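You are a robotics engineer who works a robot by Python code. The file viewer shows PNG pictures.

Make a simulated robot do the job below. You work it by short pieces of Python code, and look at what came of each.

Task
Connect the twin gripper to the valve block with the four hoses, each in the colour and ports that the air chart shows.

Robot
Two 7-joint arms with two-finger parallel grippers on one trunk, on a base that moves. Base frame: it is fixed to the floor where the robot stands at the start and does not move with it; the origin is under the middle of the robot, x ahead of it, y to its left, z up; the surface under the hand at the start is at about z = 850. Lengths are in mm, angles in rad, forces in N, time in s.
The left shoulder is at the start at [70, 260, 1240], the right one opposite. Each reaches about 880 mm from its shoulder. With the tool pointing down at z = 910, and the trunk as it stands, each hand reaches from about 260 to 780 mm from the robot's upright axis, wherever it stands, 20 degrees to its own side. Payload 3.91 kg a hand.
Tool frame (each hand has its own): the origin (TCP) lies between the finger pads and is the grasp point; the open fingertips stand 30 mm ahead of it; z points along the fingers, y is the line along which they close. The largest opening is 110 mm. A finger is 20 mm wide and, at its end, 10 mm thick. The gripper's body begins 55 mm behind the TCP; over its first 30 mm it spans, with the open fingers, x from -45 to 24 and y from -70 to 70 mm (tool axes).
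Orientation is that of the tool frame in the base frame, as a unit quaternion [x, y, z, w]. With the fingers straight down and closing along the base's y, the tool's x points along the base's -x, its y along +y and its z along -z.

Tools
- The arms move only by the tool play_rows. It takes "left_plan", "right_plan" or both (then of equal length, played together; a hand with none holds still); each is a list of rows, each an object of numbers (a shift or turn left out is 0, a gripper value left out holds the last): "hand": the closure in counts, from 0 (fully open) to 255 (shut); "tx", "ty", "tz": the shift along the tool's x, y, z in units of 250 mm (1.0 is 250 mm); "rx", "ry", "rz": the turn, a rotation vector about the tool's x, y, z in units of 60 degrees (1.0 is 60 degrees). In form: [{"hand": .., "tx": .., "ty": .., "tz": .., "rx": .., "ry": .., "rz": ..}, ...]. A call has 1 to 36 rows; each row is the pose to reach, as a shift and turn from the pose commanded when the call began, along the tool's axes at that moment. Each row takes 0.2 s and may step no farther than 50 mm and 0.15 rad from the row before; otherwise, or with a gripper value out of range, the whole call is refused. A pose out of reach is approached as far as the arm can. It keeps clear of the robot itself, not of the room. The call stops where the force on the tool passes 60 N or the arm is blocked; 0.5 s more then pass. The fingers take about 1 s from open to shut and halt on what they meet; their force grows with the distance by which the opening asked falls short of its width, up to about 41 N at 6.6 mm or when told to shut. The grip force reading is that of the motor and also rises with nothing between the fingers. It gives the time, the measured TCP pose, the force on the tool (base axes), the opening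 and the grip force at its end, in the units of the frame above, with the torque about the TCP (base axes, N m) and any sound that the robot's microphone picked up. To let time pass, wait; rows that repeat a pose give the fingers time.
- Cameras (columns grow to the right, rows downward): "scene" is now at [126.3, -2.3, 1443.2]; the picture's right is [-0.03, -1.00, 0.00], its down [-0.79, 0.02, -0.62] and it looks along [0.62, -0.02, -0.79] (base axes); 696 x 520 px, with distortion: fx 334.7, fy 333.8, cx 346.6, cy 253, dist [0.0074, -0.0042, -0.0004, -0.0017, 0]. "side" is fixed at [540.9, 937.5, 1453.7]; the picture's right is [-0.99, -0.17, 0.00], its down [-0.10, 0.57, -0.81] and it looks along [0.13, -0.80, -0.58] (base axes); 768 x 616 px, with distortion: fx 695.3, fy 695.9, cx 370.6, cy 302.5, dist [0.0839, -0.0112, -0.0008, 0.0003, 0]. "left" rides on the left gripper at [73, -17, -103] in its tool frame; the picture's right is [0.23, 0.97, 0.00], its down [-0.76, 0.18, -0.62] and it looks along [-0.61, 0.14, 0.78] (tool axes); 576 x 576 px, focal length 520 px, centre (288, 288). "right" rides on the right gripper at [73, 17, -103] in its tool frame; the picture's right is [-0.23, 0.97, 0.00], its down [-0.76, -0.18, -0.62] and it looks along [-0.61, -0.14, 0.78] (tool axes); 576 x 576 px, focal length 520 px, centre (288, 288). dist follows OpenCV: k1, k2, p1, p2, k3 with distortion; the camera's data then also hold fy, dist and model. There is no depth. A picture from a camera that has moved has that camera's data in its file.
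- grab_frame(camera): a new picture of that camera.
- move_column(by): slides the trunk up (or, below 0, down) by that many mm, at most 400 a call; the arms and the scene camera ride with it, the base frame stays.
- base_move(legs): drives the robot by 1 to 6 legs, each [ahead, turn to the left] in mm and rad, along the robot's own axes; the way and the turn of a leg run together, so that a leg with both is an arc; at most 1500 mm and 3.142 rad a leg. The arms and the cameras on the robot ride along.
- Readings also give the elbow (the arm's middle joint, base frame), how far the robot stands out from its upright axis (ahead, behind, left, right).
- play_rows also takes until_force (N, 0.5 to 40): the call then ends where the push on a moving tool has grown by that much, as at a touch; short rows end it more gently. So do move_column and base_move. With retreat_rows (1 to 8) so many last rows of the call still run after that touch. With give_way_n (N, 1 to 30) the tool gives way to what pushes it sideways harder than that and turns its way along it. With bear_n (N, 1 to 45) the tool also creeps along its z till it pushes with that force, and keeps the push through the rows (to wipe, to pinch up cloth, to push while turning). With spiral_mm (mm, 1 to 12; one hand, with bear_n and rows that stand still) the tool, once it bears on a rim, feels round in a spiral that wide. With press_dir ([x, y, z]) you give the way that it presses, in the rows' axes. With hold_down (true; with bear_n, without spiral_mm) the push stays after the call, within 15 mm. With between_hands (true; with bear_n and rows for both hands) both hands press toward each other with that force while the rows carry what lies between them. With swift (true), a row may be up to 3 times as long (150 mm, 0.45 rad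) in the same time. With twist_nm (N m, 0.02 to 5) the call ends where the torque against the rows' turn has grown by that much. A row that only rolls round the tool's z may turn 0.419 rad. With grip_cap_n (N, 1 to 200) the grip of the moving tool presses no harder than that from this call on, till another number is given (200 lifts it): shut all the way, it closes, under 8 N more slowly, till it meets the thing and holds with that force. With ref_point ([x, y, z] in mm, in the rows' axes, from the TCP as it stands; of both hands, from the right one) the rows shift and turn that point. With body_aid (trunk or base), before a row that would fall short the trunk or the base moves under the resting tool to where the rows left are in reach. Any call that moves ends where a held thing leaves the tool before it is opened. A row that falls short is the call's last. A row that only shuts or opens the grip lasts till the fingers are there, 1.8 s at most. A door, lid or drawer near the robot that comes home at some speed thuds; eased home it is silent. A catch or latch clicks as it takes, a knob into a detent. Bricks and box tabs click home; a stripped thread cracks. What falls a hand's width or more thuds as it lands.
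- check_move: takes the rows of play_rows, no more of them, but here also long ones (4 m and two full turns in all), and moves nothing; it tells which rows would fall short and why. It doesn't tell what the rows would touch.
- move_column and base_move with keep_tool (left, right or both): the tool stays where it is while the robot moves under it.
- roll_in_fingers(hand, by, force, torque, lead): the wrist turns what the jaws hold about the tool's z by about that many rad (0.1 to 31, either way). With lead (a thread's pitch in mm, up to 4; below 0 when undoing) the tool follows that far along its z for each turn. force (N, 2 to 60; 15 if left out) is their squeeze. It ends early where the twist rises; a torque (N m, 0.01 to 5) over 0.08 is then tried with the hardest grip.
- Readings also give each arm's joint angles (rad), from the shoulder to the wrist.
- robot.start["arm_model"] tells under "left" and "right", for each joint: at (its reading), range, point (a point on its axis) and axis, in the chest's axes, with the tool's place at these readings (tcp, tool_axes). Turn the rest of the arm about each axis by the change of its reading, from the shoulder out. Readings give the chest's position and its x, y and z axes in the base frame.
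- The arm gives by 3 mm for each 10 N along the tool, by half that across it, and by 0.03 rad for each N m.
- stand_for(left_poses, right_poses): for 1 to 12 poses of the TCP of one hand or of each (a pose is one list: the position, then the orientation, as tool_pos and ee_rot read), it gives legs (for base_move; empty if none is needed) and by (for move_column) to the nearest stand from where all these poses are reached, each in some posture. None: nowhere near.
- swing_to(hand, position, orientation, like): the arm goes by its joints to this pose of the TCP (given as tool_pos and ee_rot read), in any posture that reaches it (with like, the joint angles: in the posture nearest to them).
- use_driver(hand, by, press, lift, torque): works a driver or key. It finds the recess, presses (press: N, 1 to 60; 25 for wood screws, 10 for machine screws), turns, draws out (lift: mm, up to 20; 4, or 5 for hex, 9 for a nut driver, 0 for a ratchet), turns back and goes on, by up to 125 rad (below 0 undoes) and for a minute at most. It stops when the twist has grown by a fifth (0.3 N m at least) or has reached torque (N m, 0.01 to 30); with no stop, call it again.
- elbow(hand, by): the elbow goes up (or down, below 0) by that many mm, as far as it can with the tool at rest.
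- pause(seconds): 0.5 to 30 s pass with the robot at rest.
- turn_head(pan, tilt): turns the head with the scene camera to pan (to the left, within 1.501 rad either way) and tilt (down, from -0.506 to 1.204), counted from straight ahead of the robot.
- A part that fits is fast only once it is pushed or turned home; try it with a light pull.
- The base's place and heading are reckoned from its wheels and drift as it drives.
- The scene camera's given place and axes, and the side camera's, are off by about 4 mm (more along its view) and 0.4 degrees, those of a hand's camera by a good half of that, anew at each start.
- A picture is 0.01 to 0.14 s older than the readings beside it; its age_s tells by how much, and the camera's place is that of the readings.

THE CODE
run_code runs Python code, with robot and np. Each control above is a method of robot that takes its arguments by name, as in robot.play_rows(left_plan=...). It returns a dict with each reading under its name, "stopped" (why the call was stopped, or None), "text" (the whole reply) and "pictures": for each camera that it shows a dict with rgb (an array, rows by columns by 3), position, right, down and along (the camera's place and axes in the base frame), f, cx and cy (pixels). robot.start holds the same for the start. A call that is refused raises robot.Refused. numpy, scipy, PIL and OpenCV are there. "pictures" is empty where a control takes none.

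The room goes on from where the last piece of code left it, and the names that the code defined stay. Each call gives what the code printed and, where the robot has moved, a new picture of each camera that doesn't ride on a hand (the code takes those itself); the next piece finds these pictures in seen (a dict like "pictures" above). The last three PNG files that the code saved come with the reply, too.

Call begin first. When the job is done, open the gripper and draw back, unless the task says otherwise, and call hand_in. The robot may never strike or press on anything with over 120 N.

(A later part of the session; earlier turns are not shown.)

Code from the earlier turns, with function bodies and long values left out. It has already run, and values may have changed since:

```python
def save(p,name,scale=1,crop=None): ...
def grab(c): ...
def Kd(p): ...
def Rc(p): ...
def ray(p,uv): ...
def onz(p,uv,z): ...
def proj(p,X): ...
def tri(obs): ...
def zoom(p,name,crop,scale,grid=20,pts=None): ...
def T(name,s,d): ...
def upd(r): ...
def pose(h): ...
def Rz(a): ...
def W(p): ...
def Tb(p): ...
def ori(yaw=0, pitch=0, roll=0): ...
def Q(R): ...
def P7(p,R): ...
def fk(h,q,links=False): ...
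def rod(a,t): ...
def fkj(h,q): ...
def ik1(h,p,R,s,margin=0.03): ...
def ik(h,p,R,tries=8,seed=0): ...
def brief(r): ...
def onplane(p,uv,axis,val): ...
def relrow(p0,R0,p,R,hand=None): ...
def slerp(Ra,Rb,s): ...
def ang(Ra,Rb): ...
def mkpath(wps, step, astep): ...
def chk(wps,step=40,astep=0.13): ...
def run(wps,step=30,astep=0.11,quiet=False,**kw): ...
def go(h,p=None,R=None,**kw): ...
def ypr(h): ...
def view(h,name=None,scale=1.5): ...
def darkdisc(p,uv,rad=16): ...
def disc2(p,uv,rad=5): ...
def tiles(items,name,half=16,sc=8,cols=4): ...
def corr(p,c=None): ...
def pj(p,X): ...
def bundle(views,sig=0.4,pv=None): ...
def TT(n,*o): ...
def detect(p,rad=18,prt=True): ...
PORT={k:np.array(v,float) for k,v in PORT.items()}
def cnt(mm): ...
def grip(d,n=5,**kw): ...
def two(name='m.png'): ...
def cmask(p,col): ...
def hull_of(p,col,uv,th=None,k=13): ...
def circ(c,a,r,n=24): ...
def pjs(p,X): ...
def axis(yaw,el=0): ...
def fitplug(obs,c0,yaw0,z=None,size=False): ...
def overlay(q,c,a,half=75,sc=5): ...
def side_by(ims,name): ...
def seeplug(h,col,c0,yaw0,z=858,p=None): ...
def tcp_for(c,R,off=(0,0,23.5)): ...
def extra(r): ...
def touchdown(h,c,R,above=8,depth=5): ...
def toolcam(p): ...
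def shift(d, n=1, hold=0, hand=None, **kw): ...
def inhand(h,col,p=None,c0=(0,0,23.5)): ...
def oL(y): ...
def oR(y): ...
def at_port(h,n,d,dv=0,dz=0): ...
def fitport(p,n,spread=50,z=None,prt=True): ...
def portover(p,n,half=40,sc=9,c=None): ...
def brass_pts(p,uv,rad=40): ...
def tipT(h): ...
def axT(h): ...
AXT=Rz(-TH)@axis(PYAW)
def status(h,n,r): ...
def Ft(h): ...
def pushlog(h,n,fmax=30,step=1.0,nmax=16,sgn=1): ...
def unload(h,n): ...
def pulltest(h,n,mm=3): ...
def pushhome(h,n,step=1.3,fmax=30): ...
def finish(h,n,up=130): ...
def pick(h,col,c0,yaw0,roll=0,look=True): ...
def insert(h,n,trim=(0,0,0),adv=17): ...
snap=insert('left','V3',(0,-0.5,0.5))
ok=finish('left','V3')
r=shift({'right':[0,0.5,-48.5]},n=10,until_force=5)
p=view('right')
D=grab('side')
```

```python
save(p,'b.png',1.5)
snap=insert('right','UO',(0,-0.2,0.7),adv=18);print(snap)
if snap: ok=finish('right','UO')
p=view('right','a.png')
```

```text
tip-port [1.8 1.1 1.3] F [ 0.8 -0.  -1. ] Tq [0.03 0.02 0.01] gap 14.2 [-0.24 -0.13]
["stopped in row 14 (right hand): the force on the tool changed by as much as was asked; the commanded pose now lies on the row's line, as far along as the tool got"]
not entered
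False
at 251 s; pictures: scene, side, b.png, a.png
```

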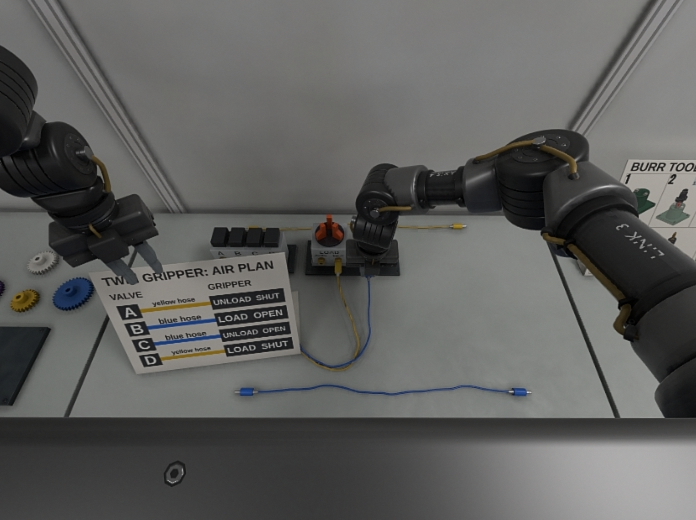

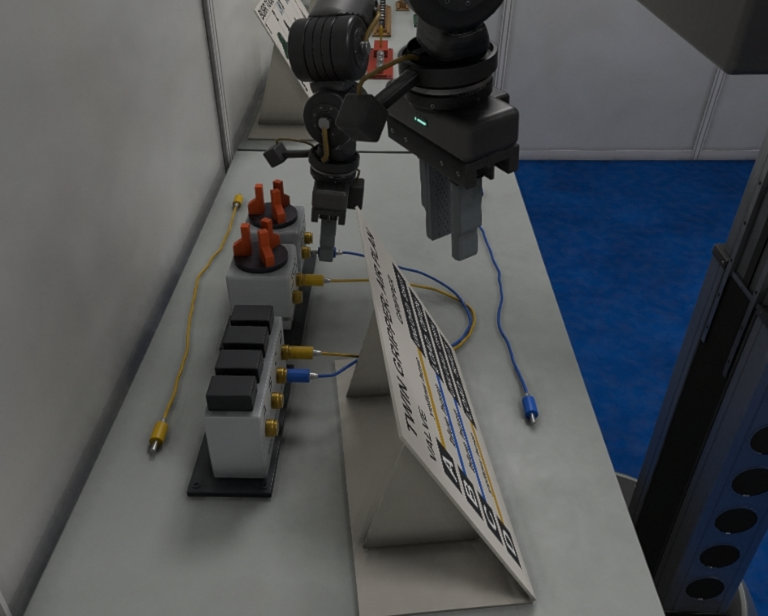

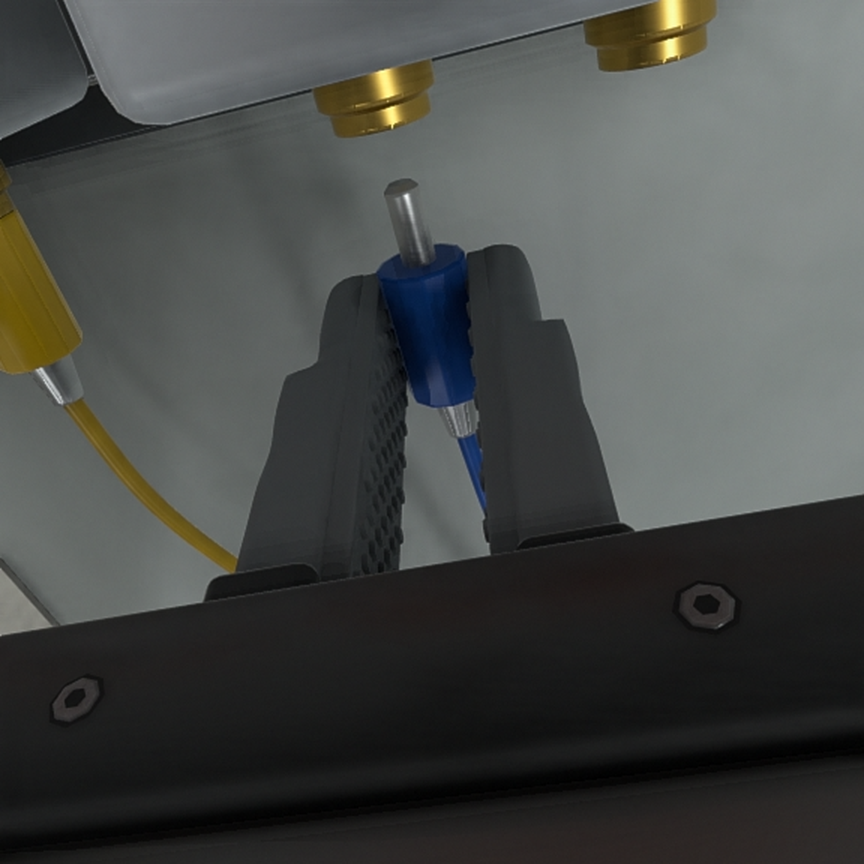

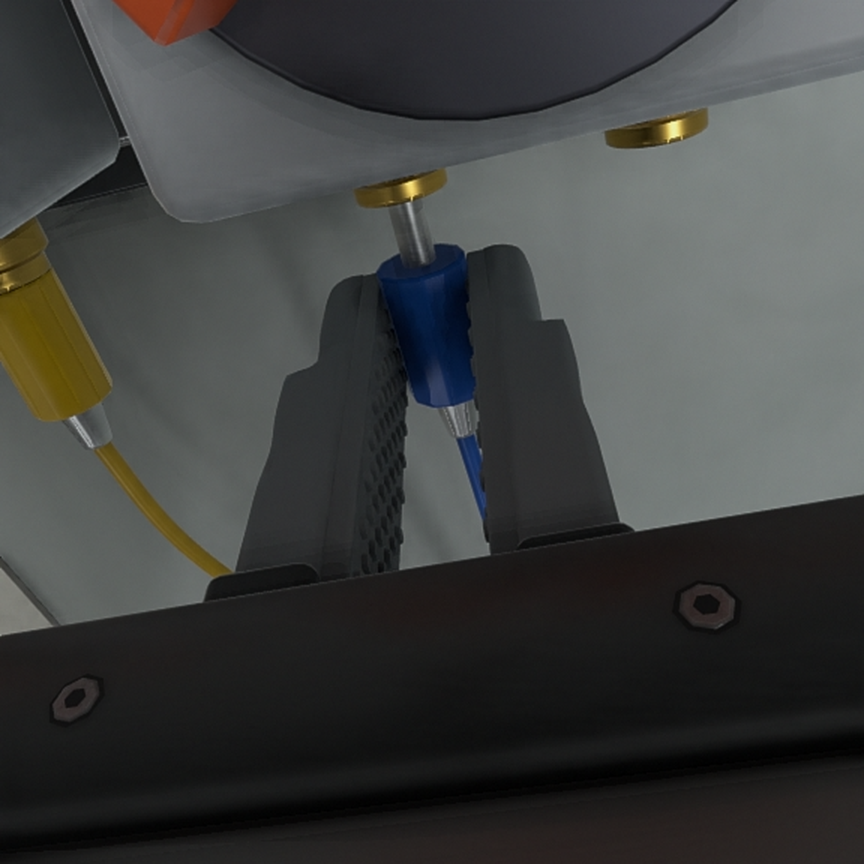

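```python
r=pushlog('right','UO',7,step=1.2,nmax=9)
D=grab('side');zoom(D,'a.png',(280,215,380,295),10,grid=10);p=view('right','b.png')
```

```text
0 [ 3.8 -0.4  0.9] [-1.5  1.8 -1.8] [-0.23 -0.23] 14.2 []
1 [3.5 1.3 0.9] [-0.9  1.1 -0.8] [-0.23 -0.23] 14.2 []
2 [3.7 1.3 0.9] [-2.2  0.8 -1. ] [-0.35 -0.24] 14.2 []
3 [ 6.  -1.   0.4] [-4.   0.4  0.7] [-0.35 -0.24] 14.2 []
4 [ 6.6  0.2 -0.2] [-3.   2.3  0.7] [-0.24 -0.24] 14.2 []
5 [7.2 0.3 0.6] [-3.1  1.   0. ] [-0.46 -0.46] 14.2 []
6 [ 8.3 -0.5  0.9] [-4.8  0.2 -1.5] [-0.23 -0.58] 14.2 []
7 [ 8.6 -0.4  0.9] [-6.  1. -2.] [-0.23 -0.58] 14.2 []
8 [10.4  0.3  1.3] [-7.7  0.6 -1.6] [-0.35 -0.58] 14.2 []
at 256 s; pictures: scene, side, a.png, b.png
```

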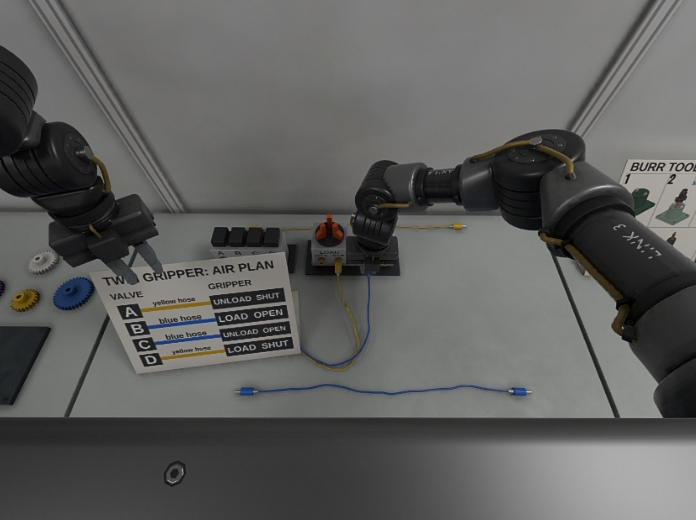

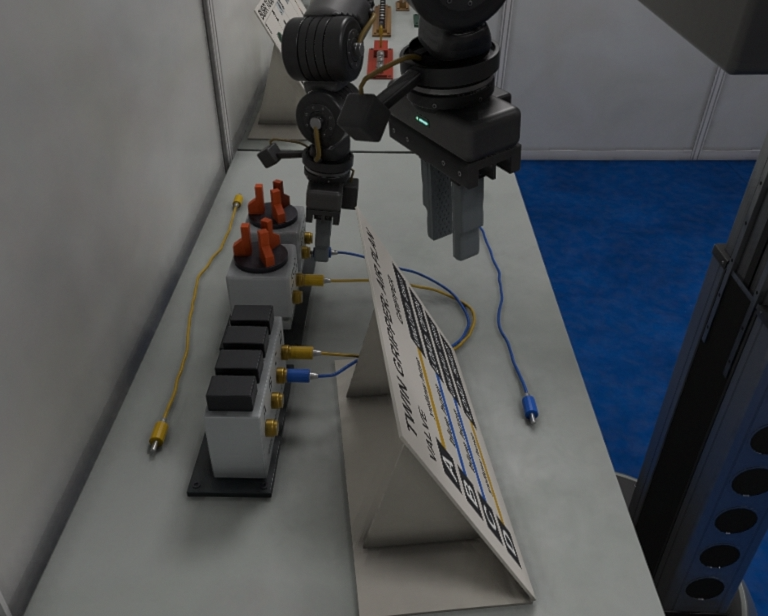

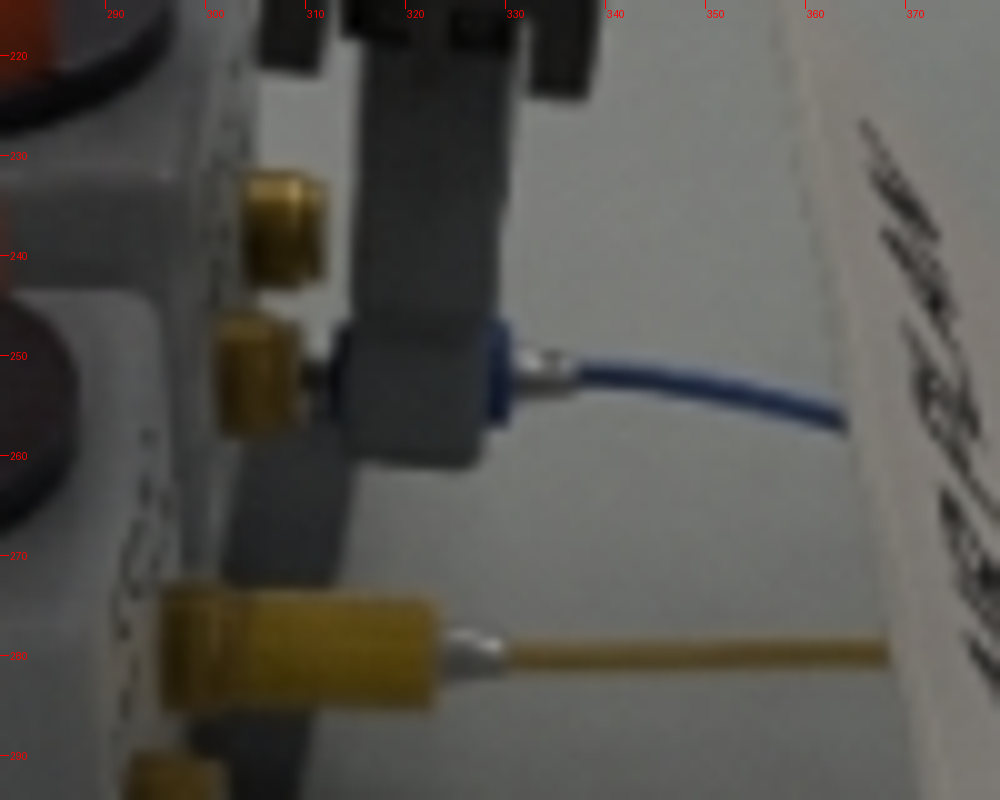

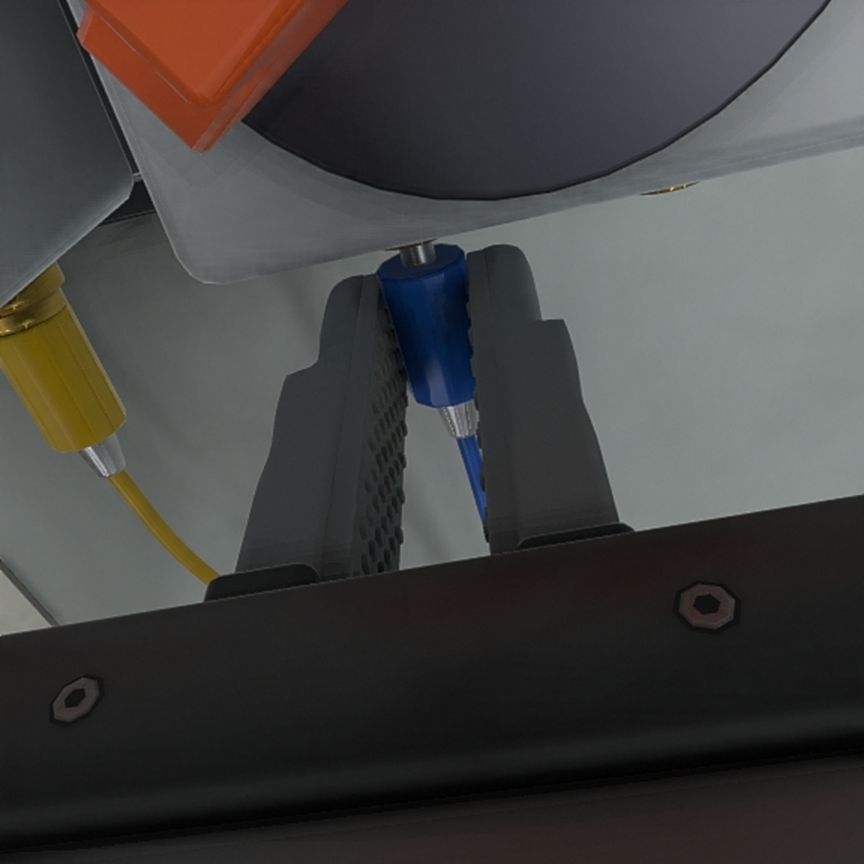

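```python
snap=pushhome('right','UO');print(snap)
ok=snap and finish('right','UO')
p=view('right','a.png')
if ok:
    grip({'left':38,'right':38},2)
    wp={'left':[([590,150,1170],oL(70)),([520,110,1030],oL(88)),([492,224,930],oL(92))],
        'right':[([700,-200,1050],oR(-30)),([560,-340,1000],oR(-80)),([489,-356,930],oR(-88))]}
    if 'every row' in chk(wp)['text']:
        r=run(wp);upd(robot.pause(seconds=0.5));pL,pR=two()
```

```text
0 [10.8  0.2  1.3] [-8.1  1.2 -2.6] [] 
1 [10.2  0.7  0.4] [-8.7 -0.2 -1.4] [] 
2 [10.5  0.7  0.4] [-11.8   0.1  -1.9] [] 
3 [13.1 -0.4  0.2] [-10.6   1.2  -0.3] ['heard: snap'] 
4 [15.  -0.3  0.1] [-9.9  1.4  0.6] [] 
5 [15.1 -0.4  0.1] [-11.3   0.1   0.2] [] 
6 [15.  -0.4  0. ] [-13.9  -0.7   1.2] [] 
7 [15.1 -0.3  0.1] [-15.4   1.5   0.6] [] 
8 [15.  -0.3  0. ] [-19.4   0.8  -2.4] [] 
True
unloaded [15.  -0.3  0.1] [-0.1  0.5  0.4]
[]
pull: moved [-0. -0.  0.] F [ 6.7  0.2 -0.2]
holds True
unloaded [15.  -0.3  0.2] [ 0.3 -0.3  0.5]
t=269.0 stopped=None
 left T[ 620.4  331.8 1178.8] F[ 0.3 -0.6 -0.1] gap 28.2 gf 0.1 elbowT [ 547.  551. 1502.]
 right T[765.8 -46.5 935.1] F[ 0.2 -0.1 -0.1] gap 28.4 gf 0.1 elbowT [ 659. -233. 1314.]
t=272.3 stopped=None
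 left T[ 620.3  331.7 1178.9] F[ 0.1 -0.3 -0.6] gap 28.2 gf 0.1 elbowT [ 547.  551. 1502.]
 right T[ 764.5  -46.5 1066.4] F[ 0.2 -0.2  0.6] gap 28.4 gf 0.0 elbowT [ 678. -260. 1398.]
t=273.0 stopped=None
 left T[ 620.8  332.  1178.6] F[-0.2  0.9  0.5] gap 38.2 gf 0.0 elbowT [ 547.  551. 1502.]
 right T[ 762.9  -44.8 1066.1] F[-0.1  0.2 -0.6] gap 38.6 gf 0.1 elbowT [ 678. -260. 1398.]
CHECK 17 every row is in reach
t=277.8 stopped=None
 left T[491.8 222.7 930.1] F[0.8 0.5 0. ] gap 38.2 gf 0.1 elbowT [ 598.  458. 1280.]
 right T[ 489.2 -356.9  930.3] F[-0.3  0.2 -0.5] gap 38.6 gf 0.0 elbowT [ 509. -542. 1310.]
at 278 s; pictures: scene, side, a.png, m.png
```

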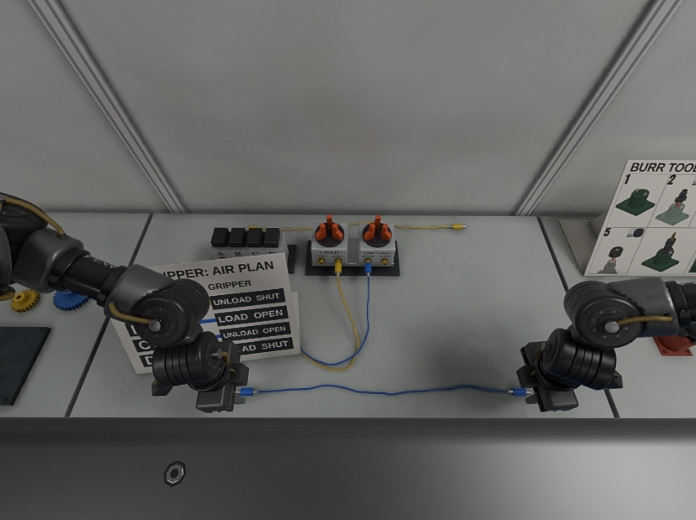

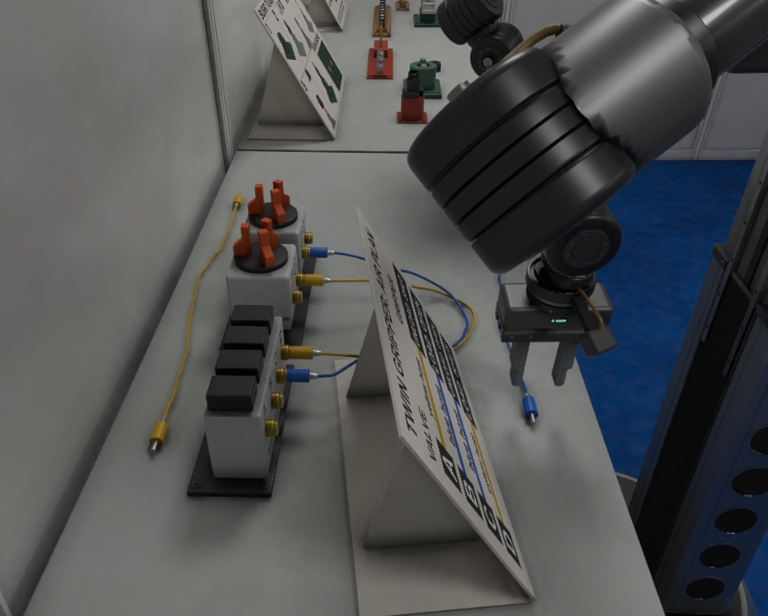

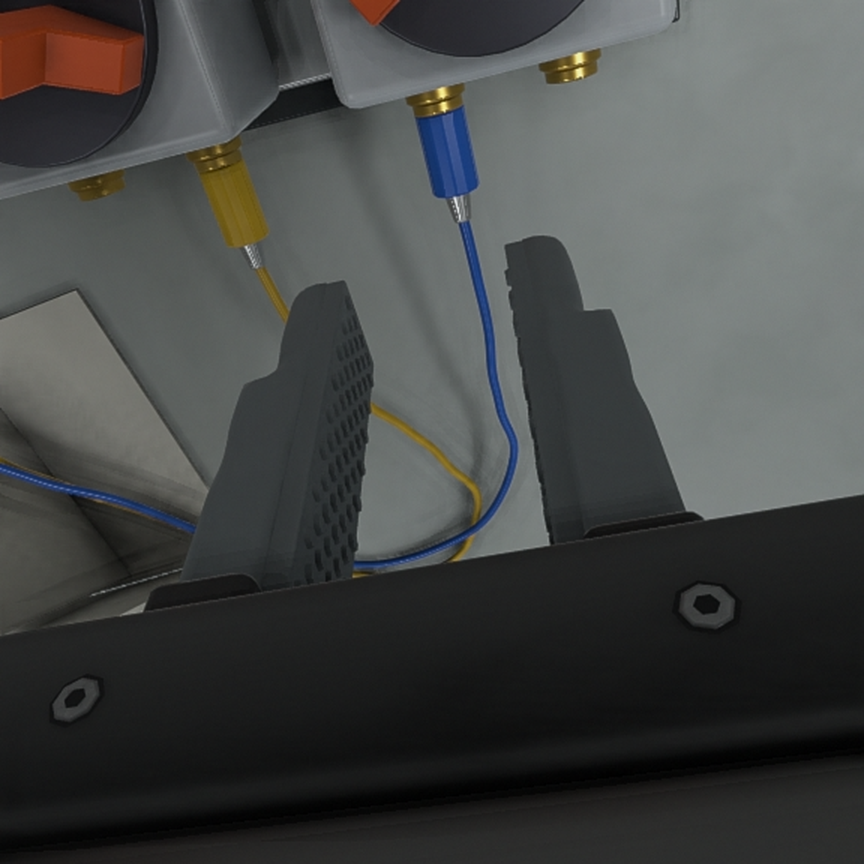

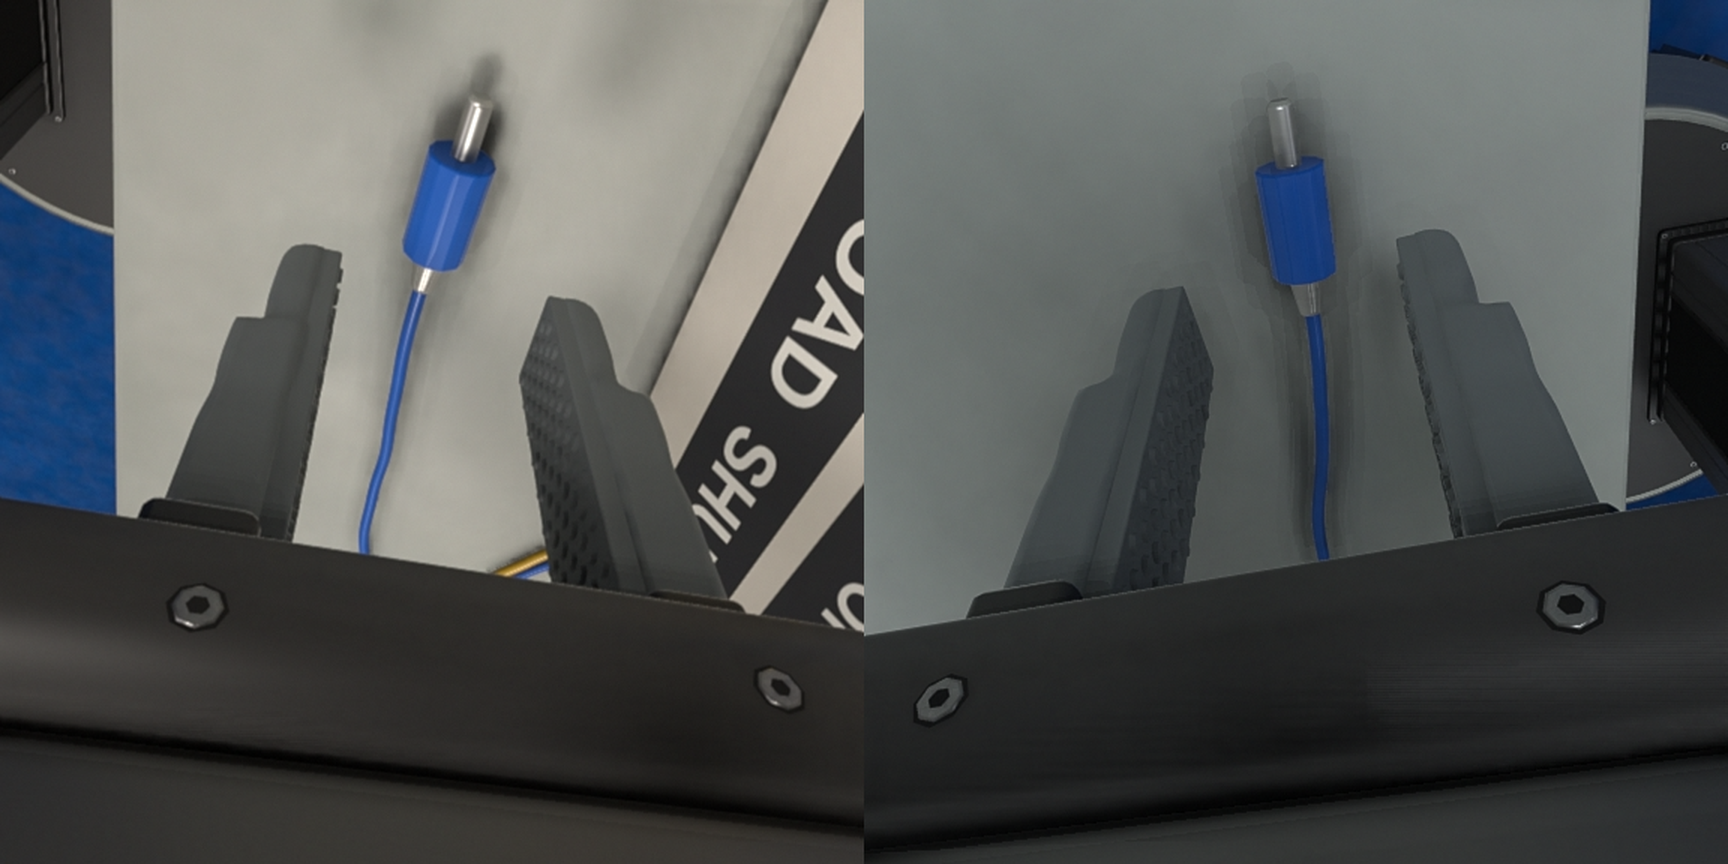

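```python
okL,a=pick('left','b',[492,224],90)
okR,b=pick('right','b',[489,-358],-92)
side_by([a,b],'m.png');print(okL,okR)
```

```text
plug [494.03 220.6  857.5   89.31   7.55  25.2 ] rms 0.3
plug [494.2  221.77 857.5   89.25   7.55  25.2 ] rms 0.37
!! stopped in row 8 (left hand): the force on the tool changed by as much as was asked; the commanded pose now lies on the row's line, as far along as the tool got err 4.5 ["left joints allow a turn about the tool's z of: [4.363, -1.92]", 'trunk travel left (down, up): [-936.0, 4.0]', "stopped in row 8 (left hand): the force on the tool changed by as much as was asked; the commanded pose now lies on the row's line, as far along as the tool got"]
t=282.3 stopped=stopped in row 8 (left hand): the force on the tool changed by as much as was asked; the commanded pose now lies on the row's line, as far along as the tool got
 left T[495.1 225.4 880.1] F[-0.4 -0.6  0.5] gap 38.2 gf 0.1 elbowT [ 579.  466. 1248.]
 right T[ 488.5 -356.   930.6] F[0.2 0.5 0.5] gap 38.6 gf 0.0 elbowT [ 511. -538. 1313.]
touch z 880.1
left in hand [-1.69 -0.03 22.43 -5.15 -0.34] rms 0.59 tip [24.3 -0.2 20.1]
t=283.4 stopped=None
 left T[493.6 222.6 881.1] F[-0.8 -0.1  0.5] gap 22.4 gf 0.5 elbowT [ 581.  460. 1248.]
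 right T[ 488.5 -356.1  930.6] F[ 0.5 -0.3  0.4] gap 38.6 gf 0.1 elbowT [ 511. -538. 1313.]
t=284.4 stopped=None
 left T[493.3 224.3 880.7] F[ 0.5 -0.3 -0.1] gap 14.3 gf 40.9 elbowT [ 579.  461. 1249.]
 right T[ 488.6 -356.1  930.6] F[0.3 0.3 0.4] gap 38.6 gf 0.0 elbowT [ 511. -538. 1313.]
left in hand [ 0.43  1.47 22.84 -5.81 -1.75] rms 1.84 tip [26.4  0.7 20.2]
plug [ 489.05 -362.7   857.5   -93.47    7.55   25.2 ] rms 0.7
plug [ 488.42 -363.03  857.5   -93.44    7.55   25.2 ] rms 0.53
!! stopped in row 8 (right hand): the force on the tool changed by as much as was asked; the commanded pose now lies on the row's line, as far along as the tool got err 5.3 ["right joints allow a turn about the tool's z of: [2.094, -4.014]", 'trunk travel left (down, up): [-936.0, 4.0]', "stopped in row 8 (right hand): the force on the tool changed by as much as was asked; the commanded pose now lies on the row's line, as far along as the tool got"]
t=288.6 stopped=stopped in row 8 (right hand): the force on the tool changed by as much as was asked; the commanded pose now lies on the row's line, as far along as the tool got
 left T[493.2 224.2 880.8] F[ 0.5 -0.1  0.2] gap 14.3 gf 41.3 elbowT [ 579.  461. 1249.]
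 right T[ 489.1 -359.9  881.1] F[0.3 0.3 0.8] gap 38.5 gf 0.1 elbowT [ 497. -539. 1288.]
touch z 881.1
right in hand [ 2.51  0.95 21.9   6.07  0.03] rms 0.72 tip [28.5  1.  24.7]
t=290.2 stopped=None
 left T[493.3 224.  880.8] F[-0.  -0.9  0.2] gap 14.3 gf 41.7 elbowT [ 579.  461. 1249.]
 right T[ 488.6 -362.1  881.1] F[ 0.4 -0.4 -0.4] gap 22.3 gf 0.0 elbowT [ 496. -541. 1282.]
t=291.4 stopped=None
 left T[493.2 224.1 880.8] F[-0.2  1.2 -0.1] gap 14.3 gf 41.1 elbowT [ 579.  461. 1249.]
 right T[ 488.6 -362.2  881.1] F[-0.4  0.2 -0.2] gap 14.4 gf 40.9 elbowT [ 496. -541. 1282.]
right in hand [ 0.22  0.36 23.23  5.22  3.56] rms 1.66 tip [26.2  2.  25.6]
True True
at 291 s; pictures: scene, side, m.png
```

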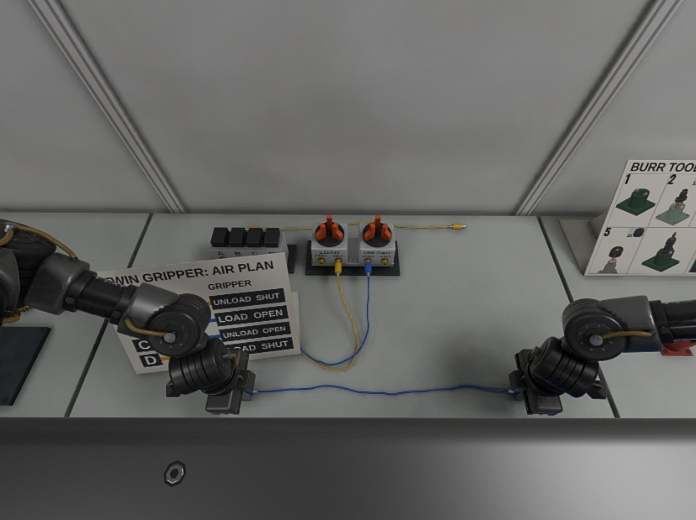

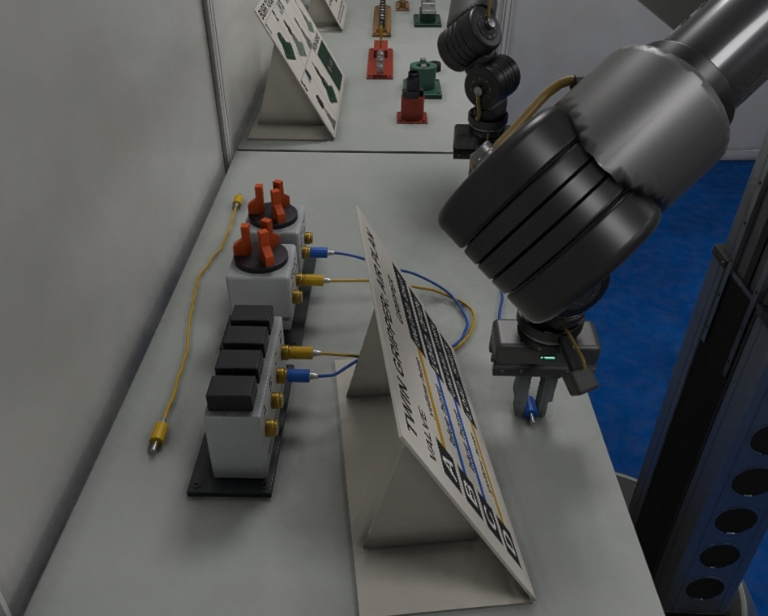

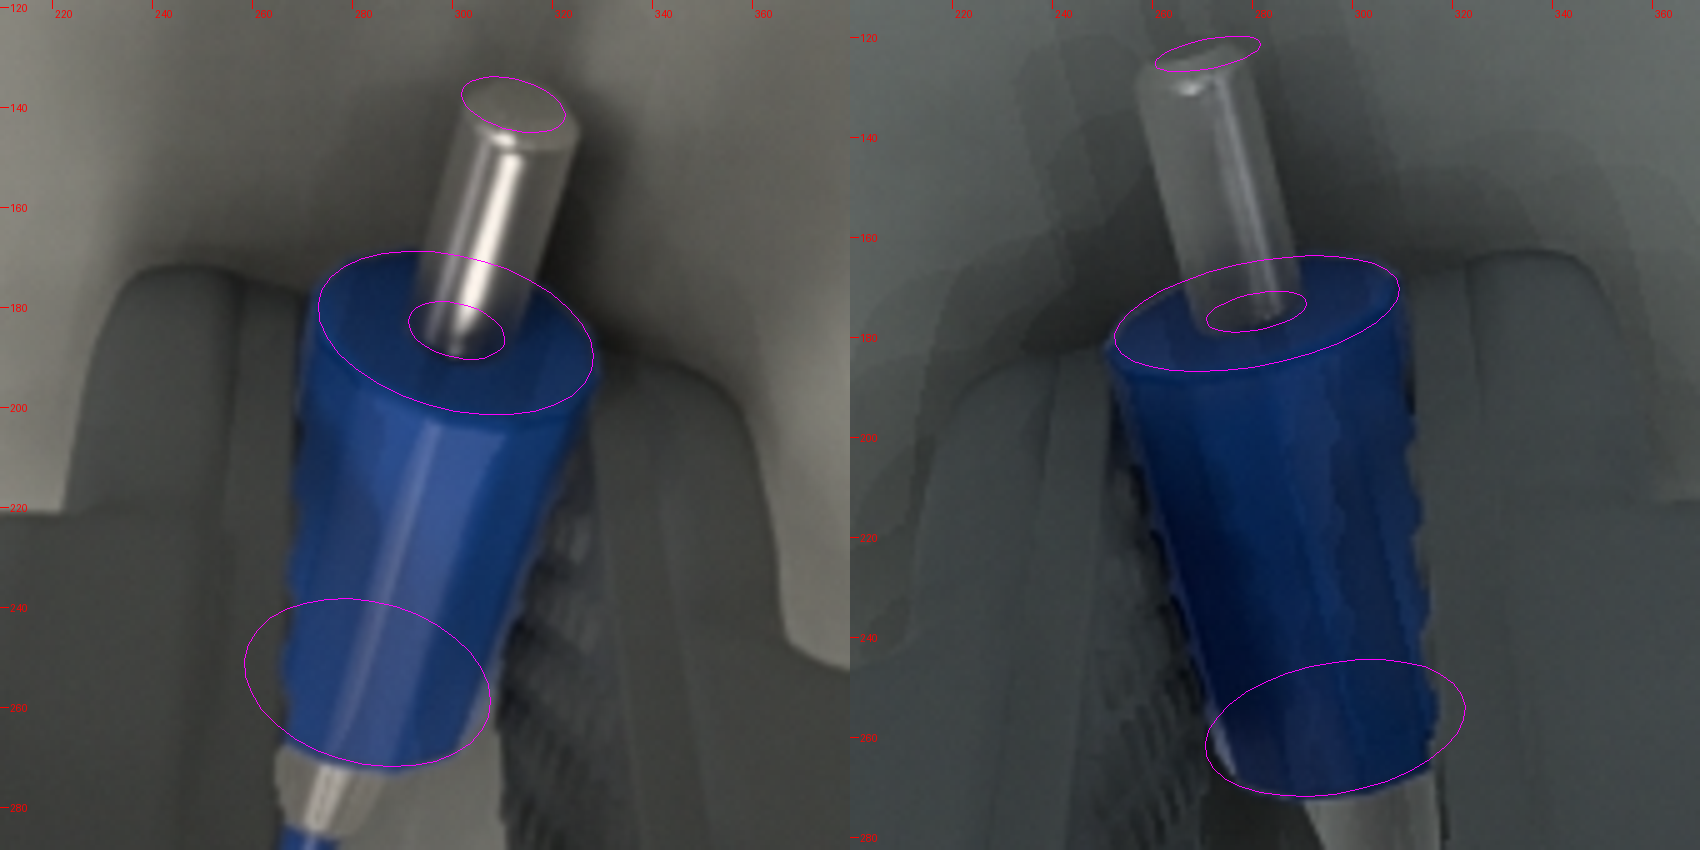

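```python
TIP={'left':np.array([27.0,0,20.8]),'right':np.array([27.0,0,26.2])}
pre,Rp=at_port('left','V2',-6);print(pre)
wp={'left':[([490,210,935],oL(90)),([490,110,990],oL(85)),([560,30,1045],oL(70)),([700,30,1055],oL(30)),([750,70,1045],oL(0)),([757,pre[1],1030],Rp)],
    'right':[([488,-348,935],oR(-92)),([490,-440,990],oR(-85)),([540,-510,1045],oR(-70)),([670,-480,1045],oR(-55)),([700,-410,1035],oR(-50)),([722,-225,1020],oR(-50))]}
if 'every row' in chk(wp)['text']:
    r=run({h:wp[h][:1] for h in wp},step=12)
    if not r['bad']: r=run({h:wp[h][1:] for h in wp},step=20,astep=0.09)
upd(robot.pause(seconds=0.5))
pL,pR=two();fitport(pL,'V2')
```

```text
[753.324 271.875 935.508]
CHECK 25 every row is in reach
t=292.9 stopped=None
 left T[491.9 210.2 935.2] F[-0.4 -0.1  0.1] gap 14.3 gf 40.9 elbowT [ 606.  444. 1274.]
 right T[ 486.9 -346.3  933.2] F[-0.  -0.8  0.3] gap 14.4 gf 41.0 elbowT [ 517. -537. 1307.]
t=302.2 stopped=None
 left T[ 757.8  274.1 1029.1] F[ 0.8 -0.6  0.1] gap 14.3 gf 41.2 elbowT [ 653.  418. 1426.]
 right T[ 725.5 -222.3 1019.1] F[-0.5 -0.7 -0.9] gap 14.4 gf 41.1 elbowT [ 642. -404. 1380.]
V2 at [781.4 270.  912. ] rms 0.45 tool [ 38.3   2.2 114.3]
at 303 s; pictures: scene, side, m.png
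```

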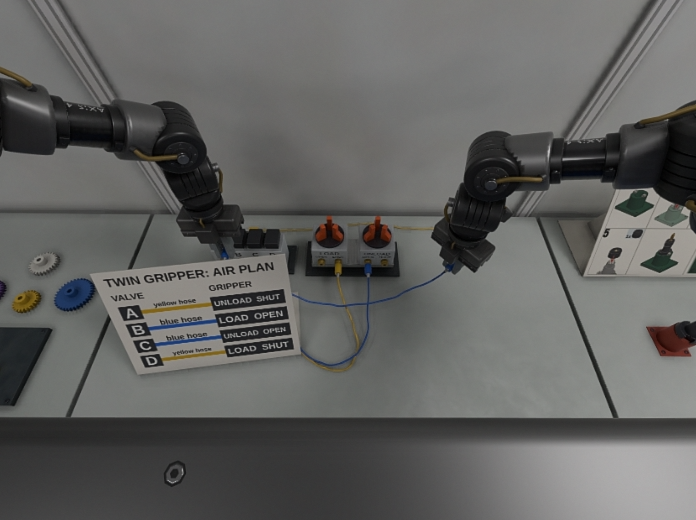

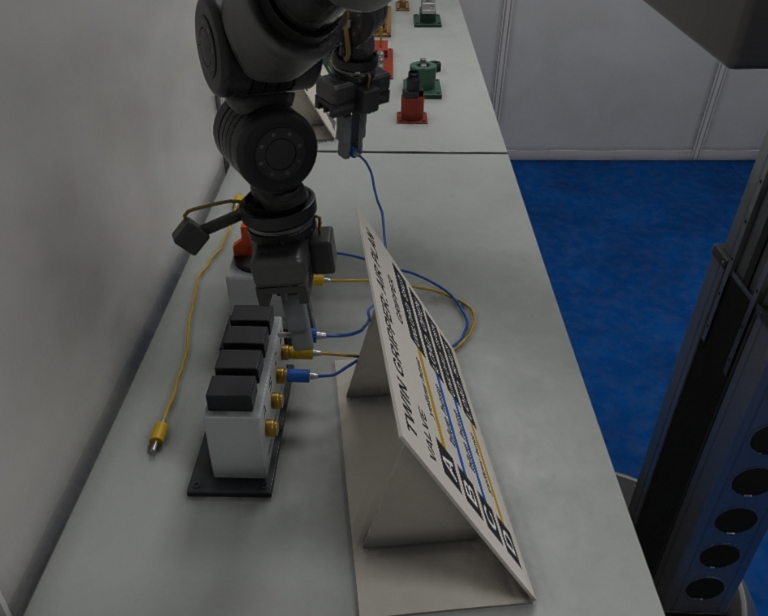

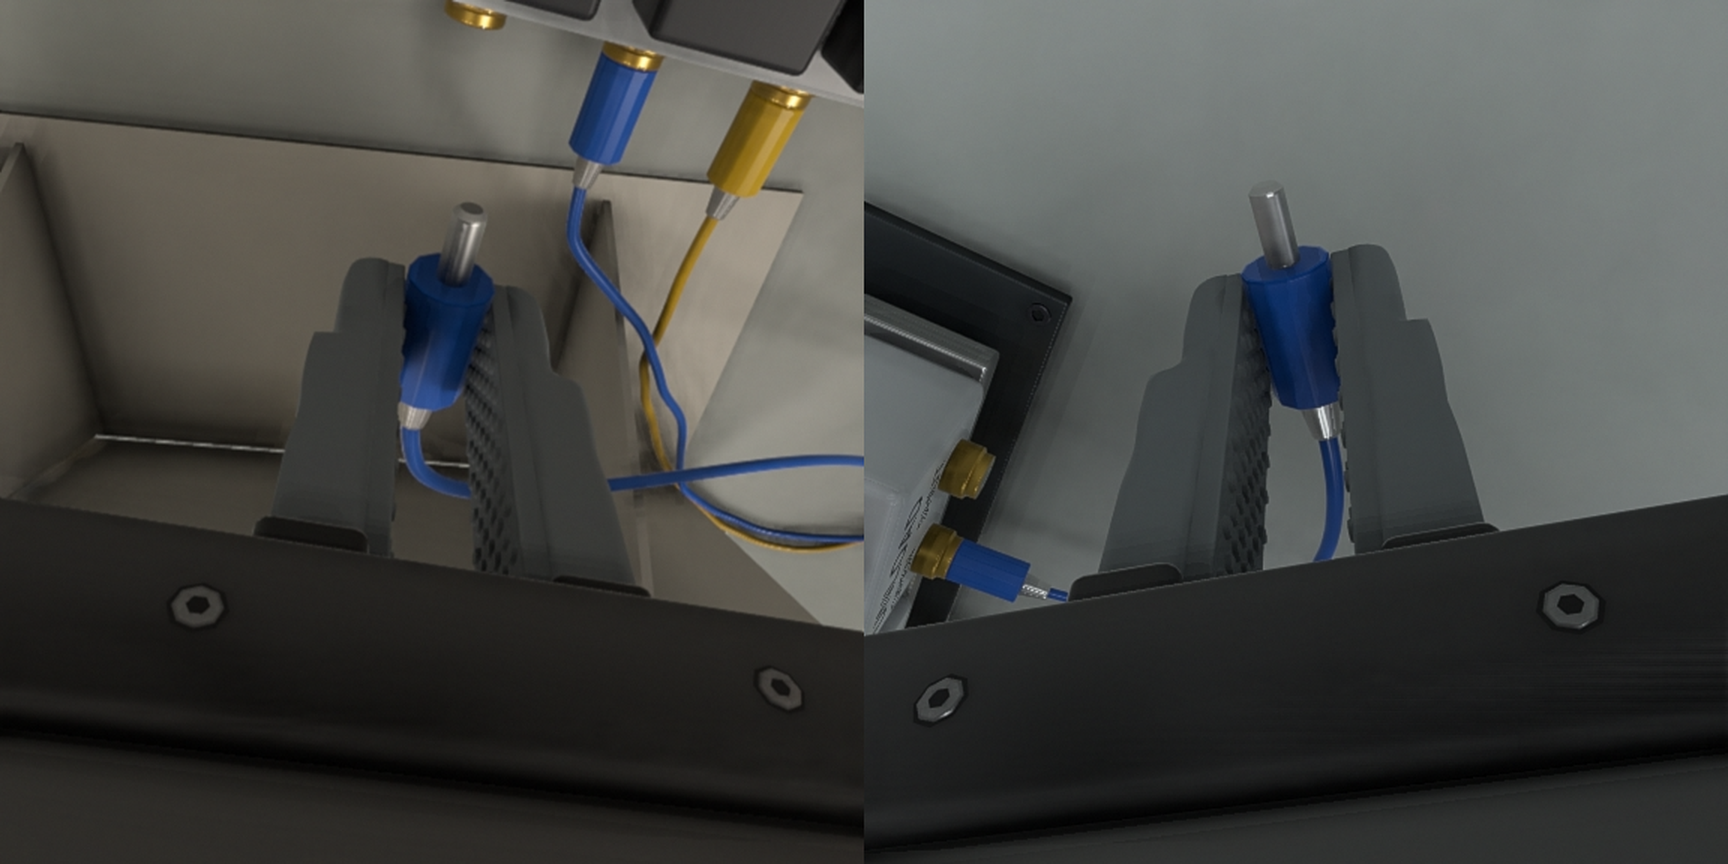

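```python
r=run({'left':[([pre[0]+2,pre[1],985],Rp)],'right':[([722,-215,1000],oR(-50))]},step=6,until_force=5)
upd(robot.pause(seconds=0.5));p=view('left');fitport(p,'V2');fitport(p,'V1')
if not r['bad']:
    r=run({'left':[(pre,Rp)],'right':[([722,-205,985],oR(-50))]},step=5,until_force=5)
upd(robot.pause(seconds=0.5));print(tipT('left')-PORT['V2'],axT('left'))
D=grab('side');zoom(D,'a.png',(255,355,375,445),8,grid=10);p=view('left','b.png')
```

```text
t=305.1 stopped=None
 left T[756.1 271.2 986.4] F[0.9 0.5 0.3] gap 14.3 gf 41.0 elbowT [ 657.  410. 1394.]
 right T[ 720.3 -215.7 1002.5] F[ 0.7 -0.5 -0.5] gap 14.4 gf 41.6 elbowT [ 643. -400. 1366.]
V2 at [782.1 270.9 912. ] rms 0.47 tool [35.5 -0.  69.7]
V1 at [782.7 312.8 912. ] rms 0.48 tool [ 35.2 -42.   69.5]
t=308.4 stopped=None
 left T[752.3 271.5 934.7] F[0.  0.9 0.6] gap 14.3 gf 41.1 elbowT [ 653.  399. 1353.]
 right T[ 721.8 -206.3  984.3] F[-0.2 -0.1 -0.8] gap 14.4 gf 41.1 elbowT [ 644. -383. 1355.]
[-6.871 -0.172 -0.703] [-0.47  0.01]
at 309 s; pictures: scene, side, a.png, b.png
```

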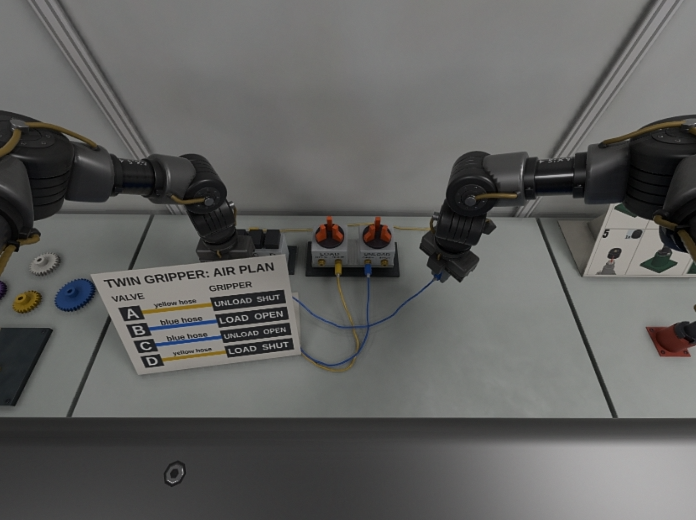

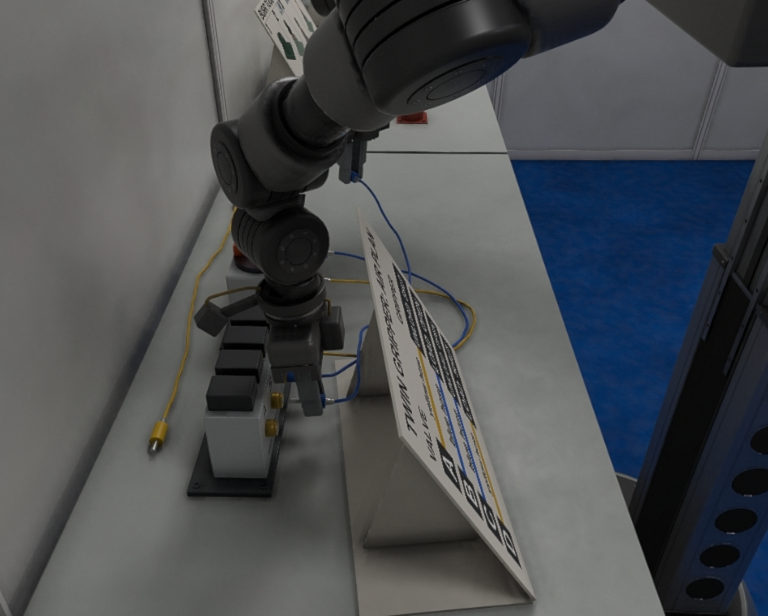

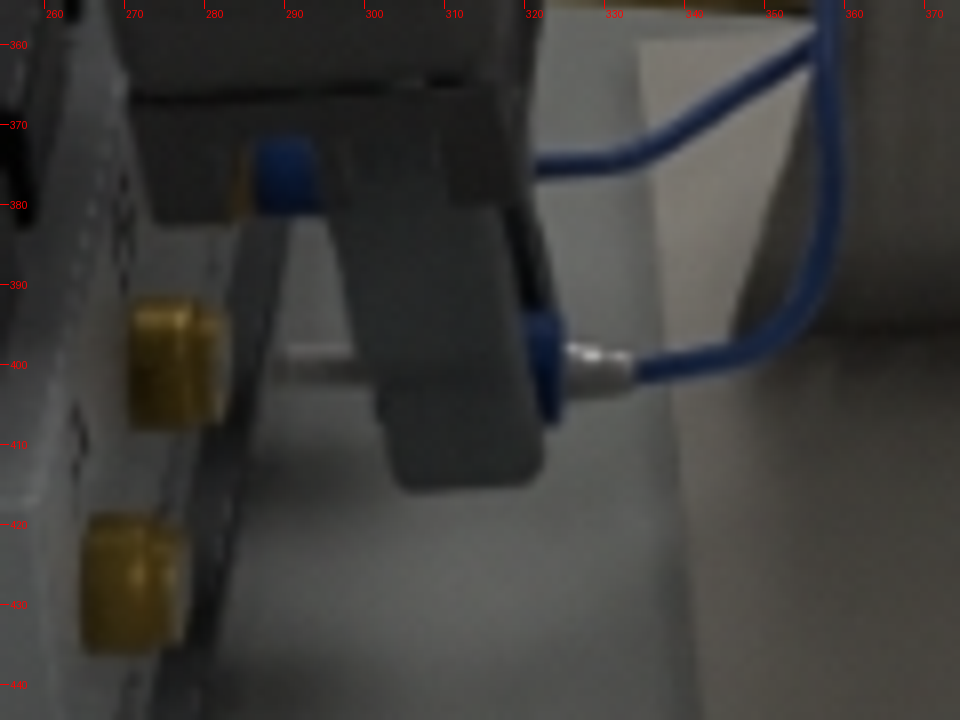

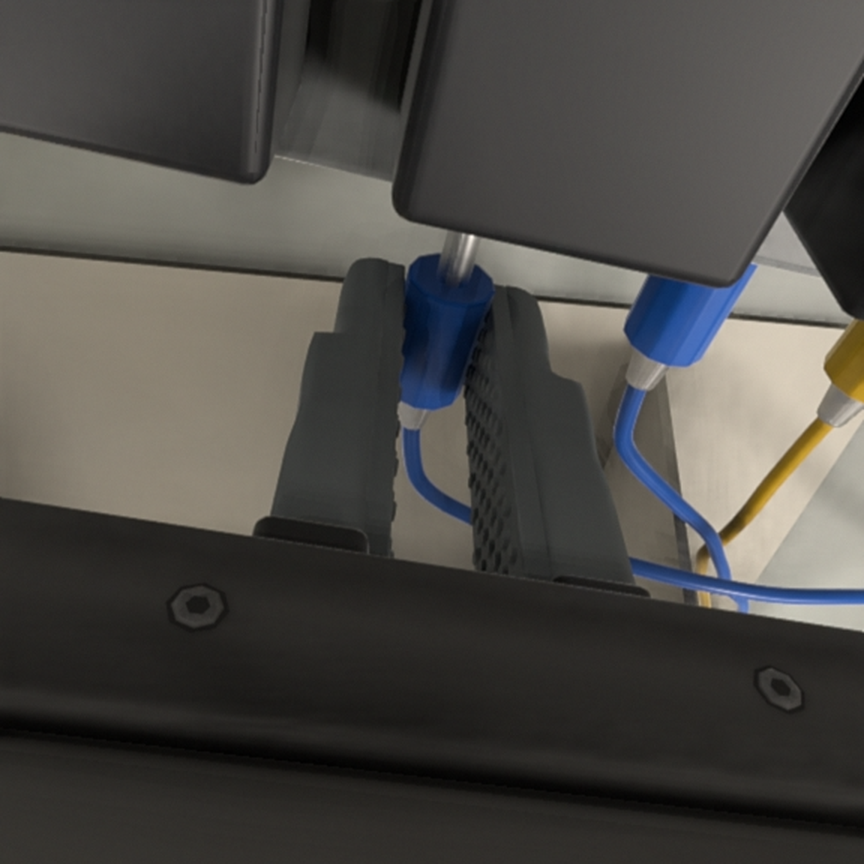

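```python
def insert(h,n,trim=(0,0,0),adv=17):
    if np.any(trim): shift({h:list(trim)})
    r=shift({h:AXT*adv},n=adv,until_force=4);status(h,n,r)
    if (tipT(h)-PORT[n])[0]<4.5: pushlog(h,n,5,step=1.2,nmax=6)
    if (tipT(h)-PORT[n])[0]>4.5: return pushhome(h,n)
    print('not entered');return False
snap=insert('left','V2',(0,-0.5,0.3));print(snap)
ok=snap and finish('left','V2');p=view('left','b.png')
```

```text
tip-port [ 3.3 -0.7 -1. ] F [-0.   3.2  0.4] Tq [0.06 0.   0.08] gap 14.3 [-0.47 -0.09]
["stopped in row 13 (left hand): the force on the tool changed by as much as was asked; the commanded pose now lies on the row's line, as far along as the tool got"]
0 [ 3.8 -0.7 -1.1] [-1.   2.6  0.2] [-0.36 -0.21] 14.3 []
1 [ 2.9 -0.8 -0.5] [-1.5  2.9  3.1] [-0.36 -0.09] 14.3 []
2 [ 3.5 -1.8 -0.7] [-3.3  1.3  1.4] [-0.58 -0.22] 14.3 []
3 [ 5.1 -0.1 -0.6] [-4.1  1.2  0.8] [-0.47 -0.33] 14.3 []
4 [7.5 0.6 0.1] [-2.2  1.5  1.7] [-0.47 -0.32] 14.3 []
5 [ 6.7  0.1 -0.8] [-2.8  1.9  1.4] [-0.48 -0.43] 14.3 []
0 [ 8.  -0.5 -0. ] [-3.8  1.1  1.1] [] 
1 [ 9.2  0.9 -0.2] [-6.8 -0.5  1.8] [] 
2 [10.   0.2 -1.9] [-9.1 -0.6  1.6] [] 
3 [10.7 -0.1 -0.6] [-10.    0.7   0.3] [] 
4 [10.2  0.1 -0. ] [-11.8   0.8   1.3] [] 
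5 [13.7  0.8 -0.4] [-8.2  0.2  0.3] ['heard: snap'] 
6 [14.1  0.8 -0.4] [-8.9 -0.1  0.7] [] 
7 [13.6 -1.4 -1.4] [-10.2   0.1  -1.3] [] 
8 [13.6 -1.4 -1.3] [-12.    1.1   0. ] [] 
9 [13.6 -1.4 -1.3] [-13.9   0.8   2.5] [] 
10 [13.6 -1.3 -1.4] [-18.2   0.6  -0.6] [] 
True
unloaded [13.5 -1.3 -1.3] [ 1.2  0.3 -0.2]
[]
pull: moved [-0.1  0.   0. ] F [ 4.8 -0.6 -0.8]
holds True
unloaded [13.5 -1.2 -1.3] [-1.3 -0.  -2.1]
t=330.0 stopped=None
 left T[773.7 270.6 934.7] F[-0.3  0.  -0.3] gap 28.5 gf 0.1 elbowT [ 658.  382. 1352.]
 right T[ 723.7 -204.2  984.2] F[-0.6 -0.  -0.6] gap 14.4 gf 40.5 elbowT [ 648. -384. 1354.]
t=333.1 stopped=None
 left T[ 768.9  269.7 1065.7] F[-0.4  0.3  0.4] gap 28.5 gf 0.1 elbowT [ 652.  421. 1442.]
 right T[ 723.4 -204.5  984.5] F[ 1.4  0.5 -0.3] gap 14.4 gf 40.5 elbowT [ 647. -387. 1352.]
at 333 s; pictures: scene, side, b.png
```

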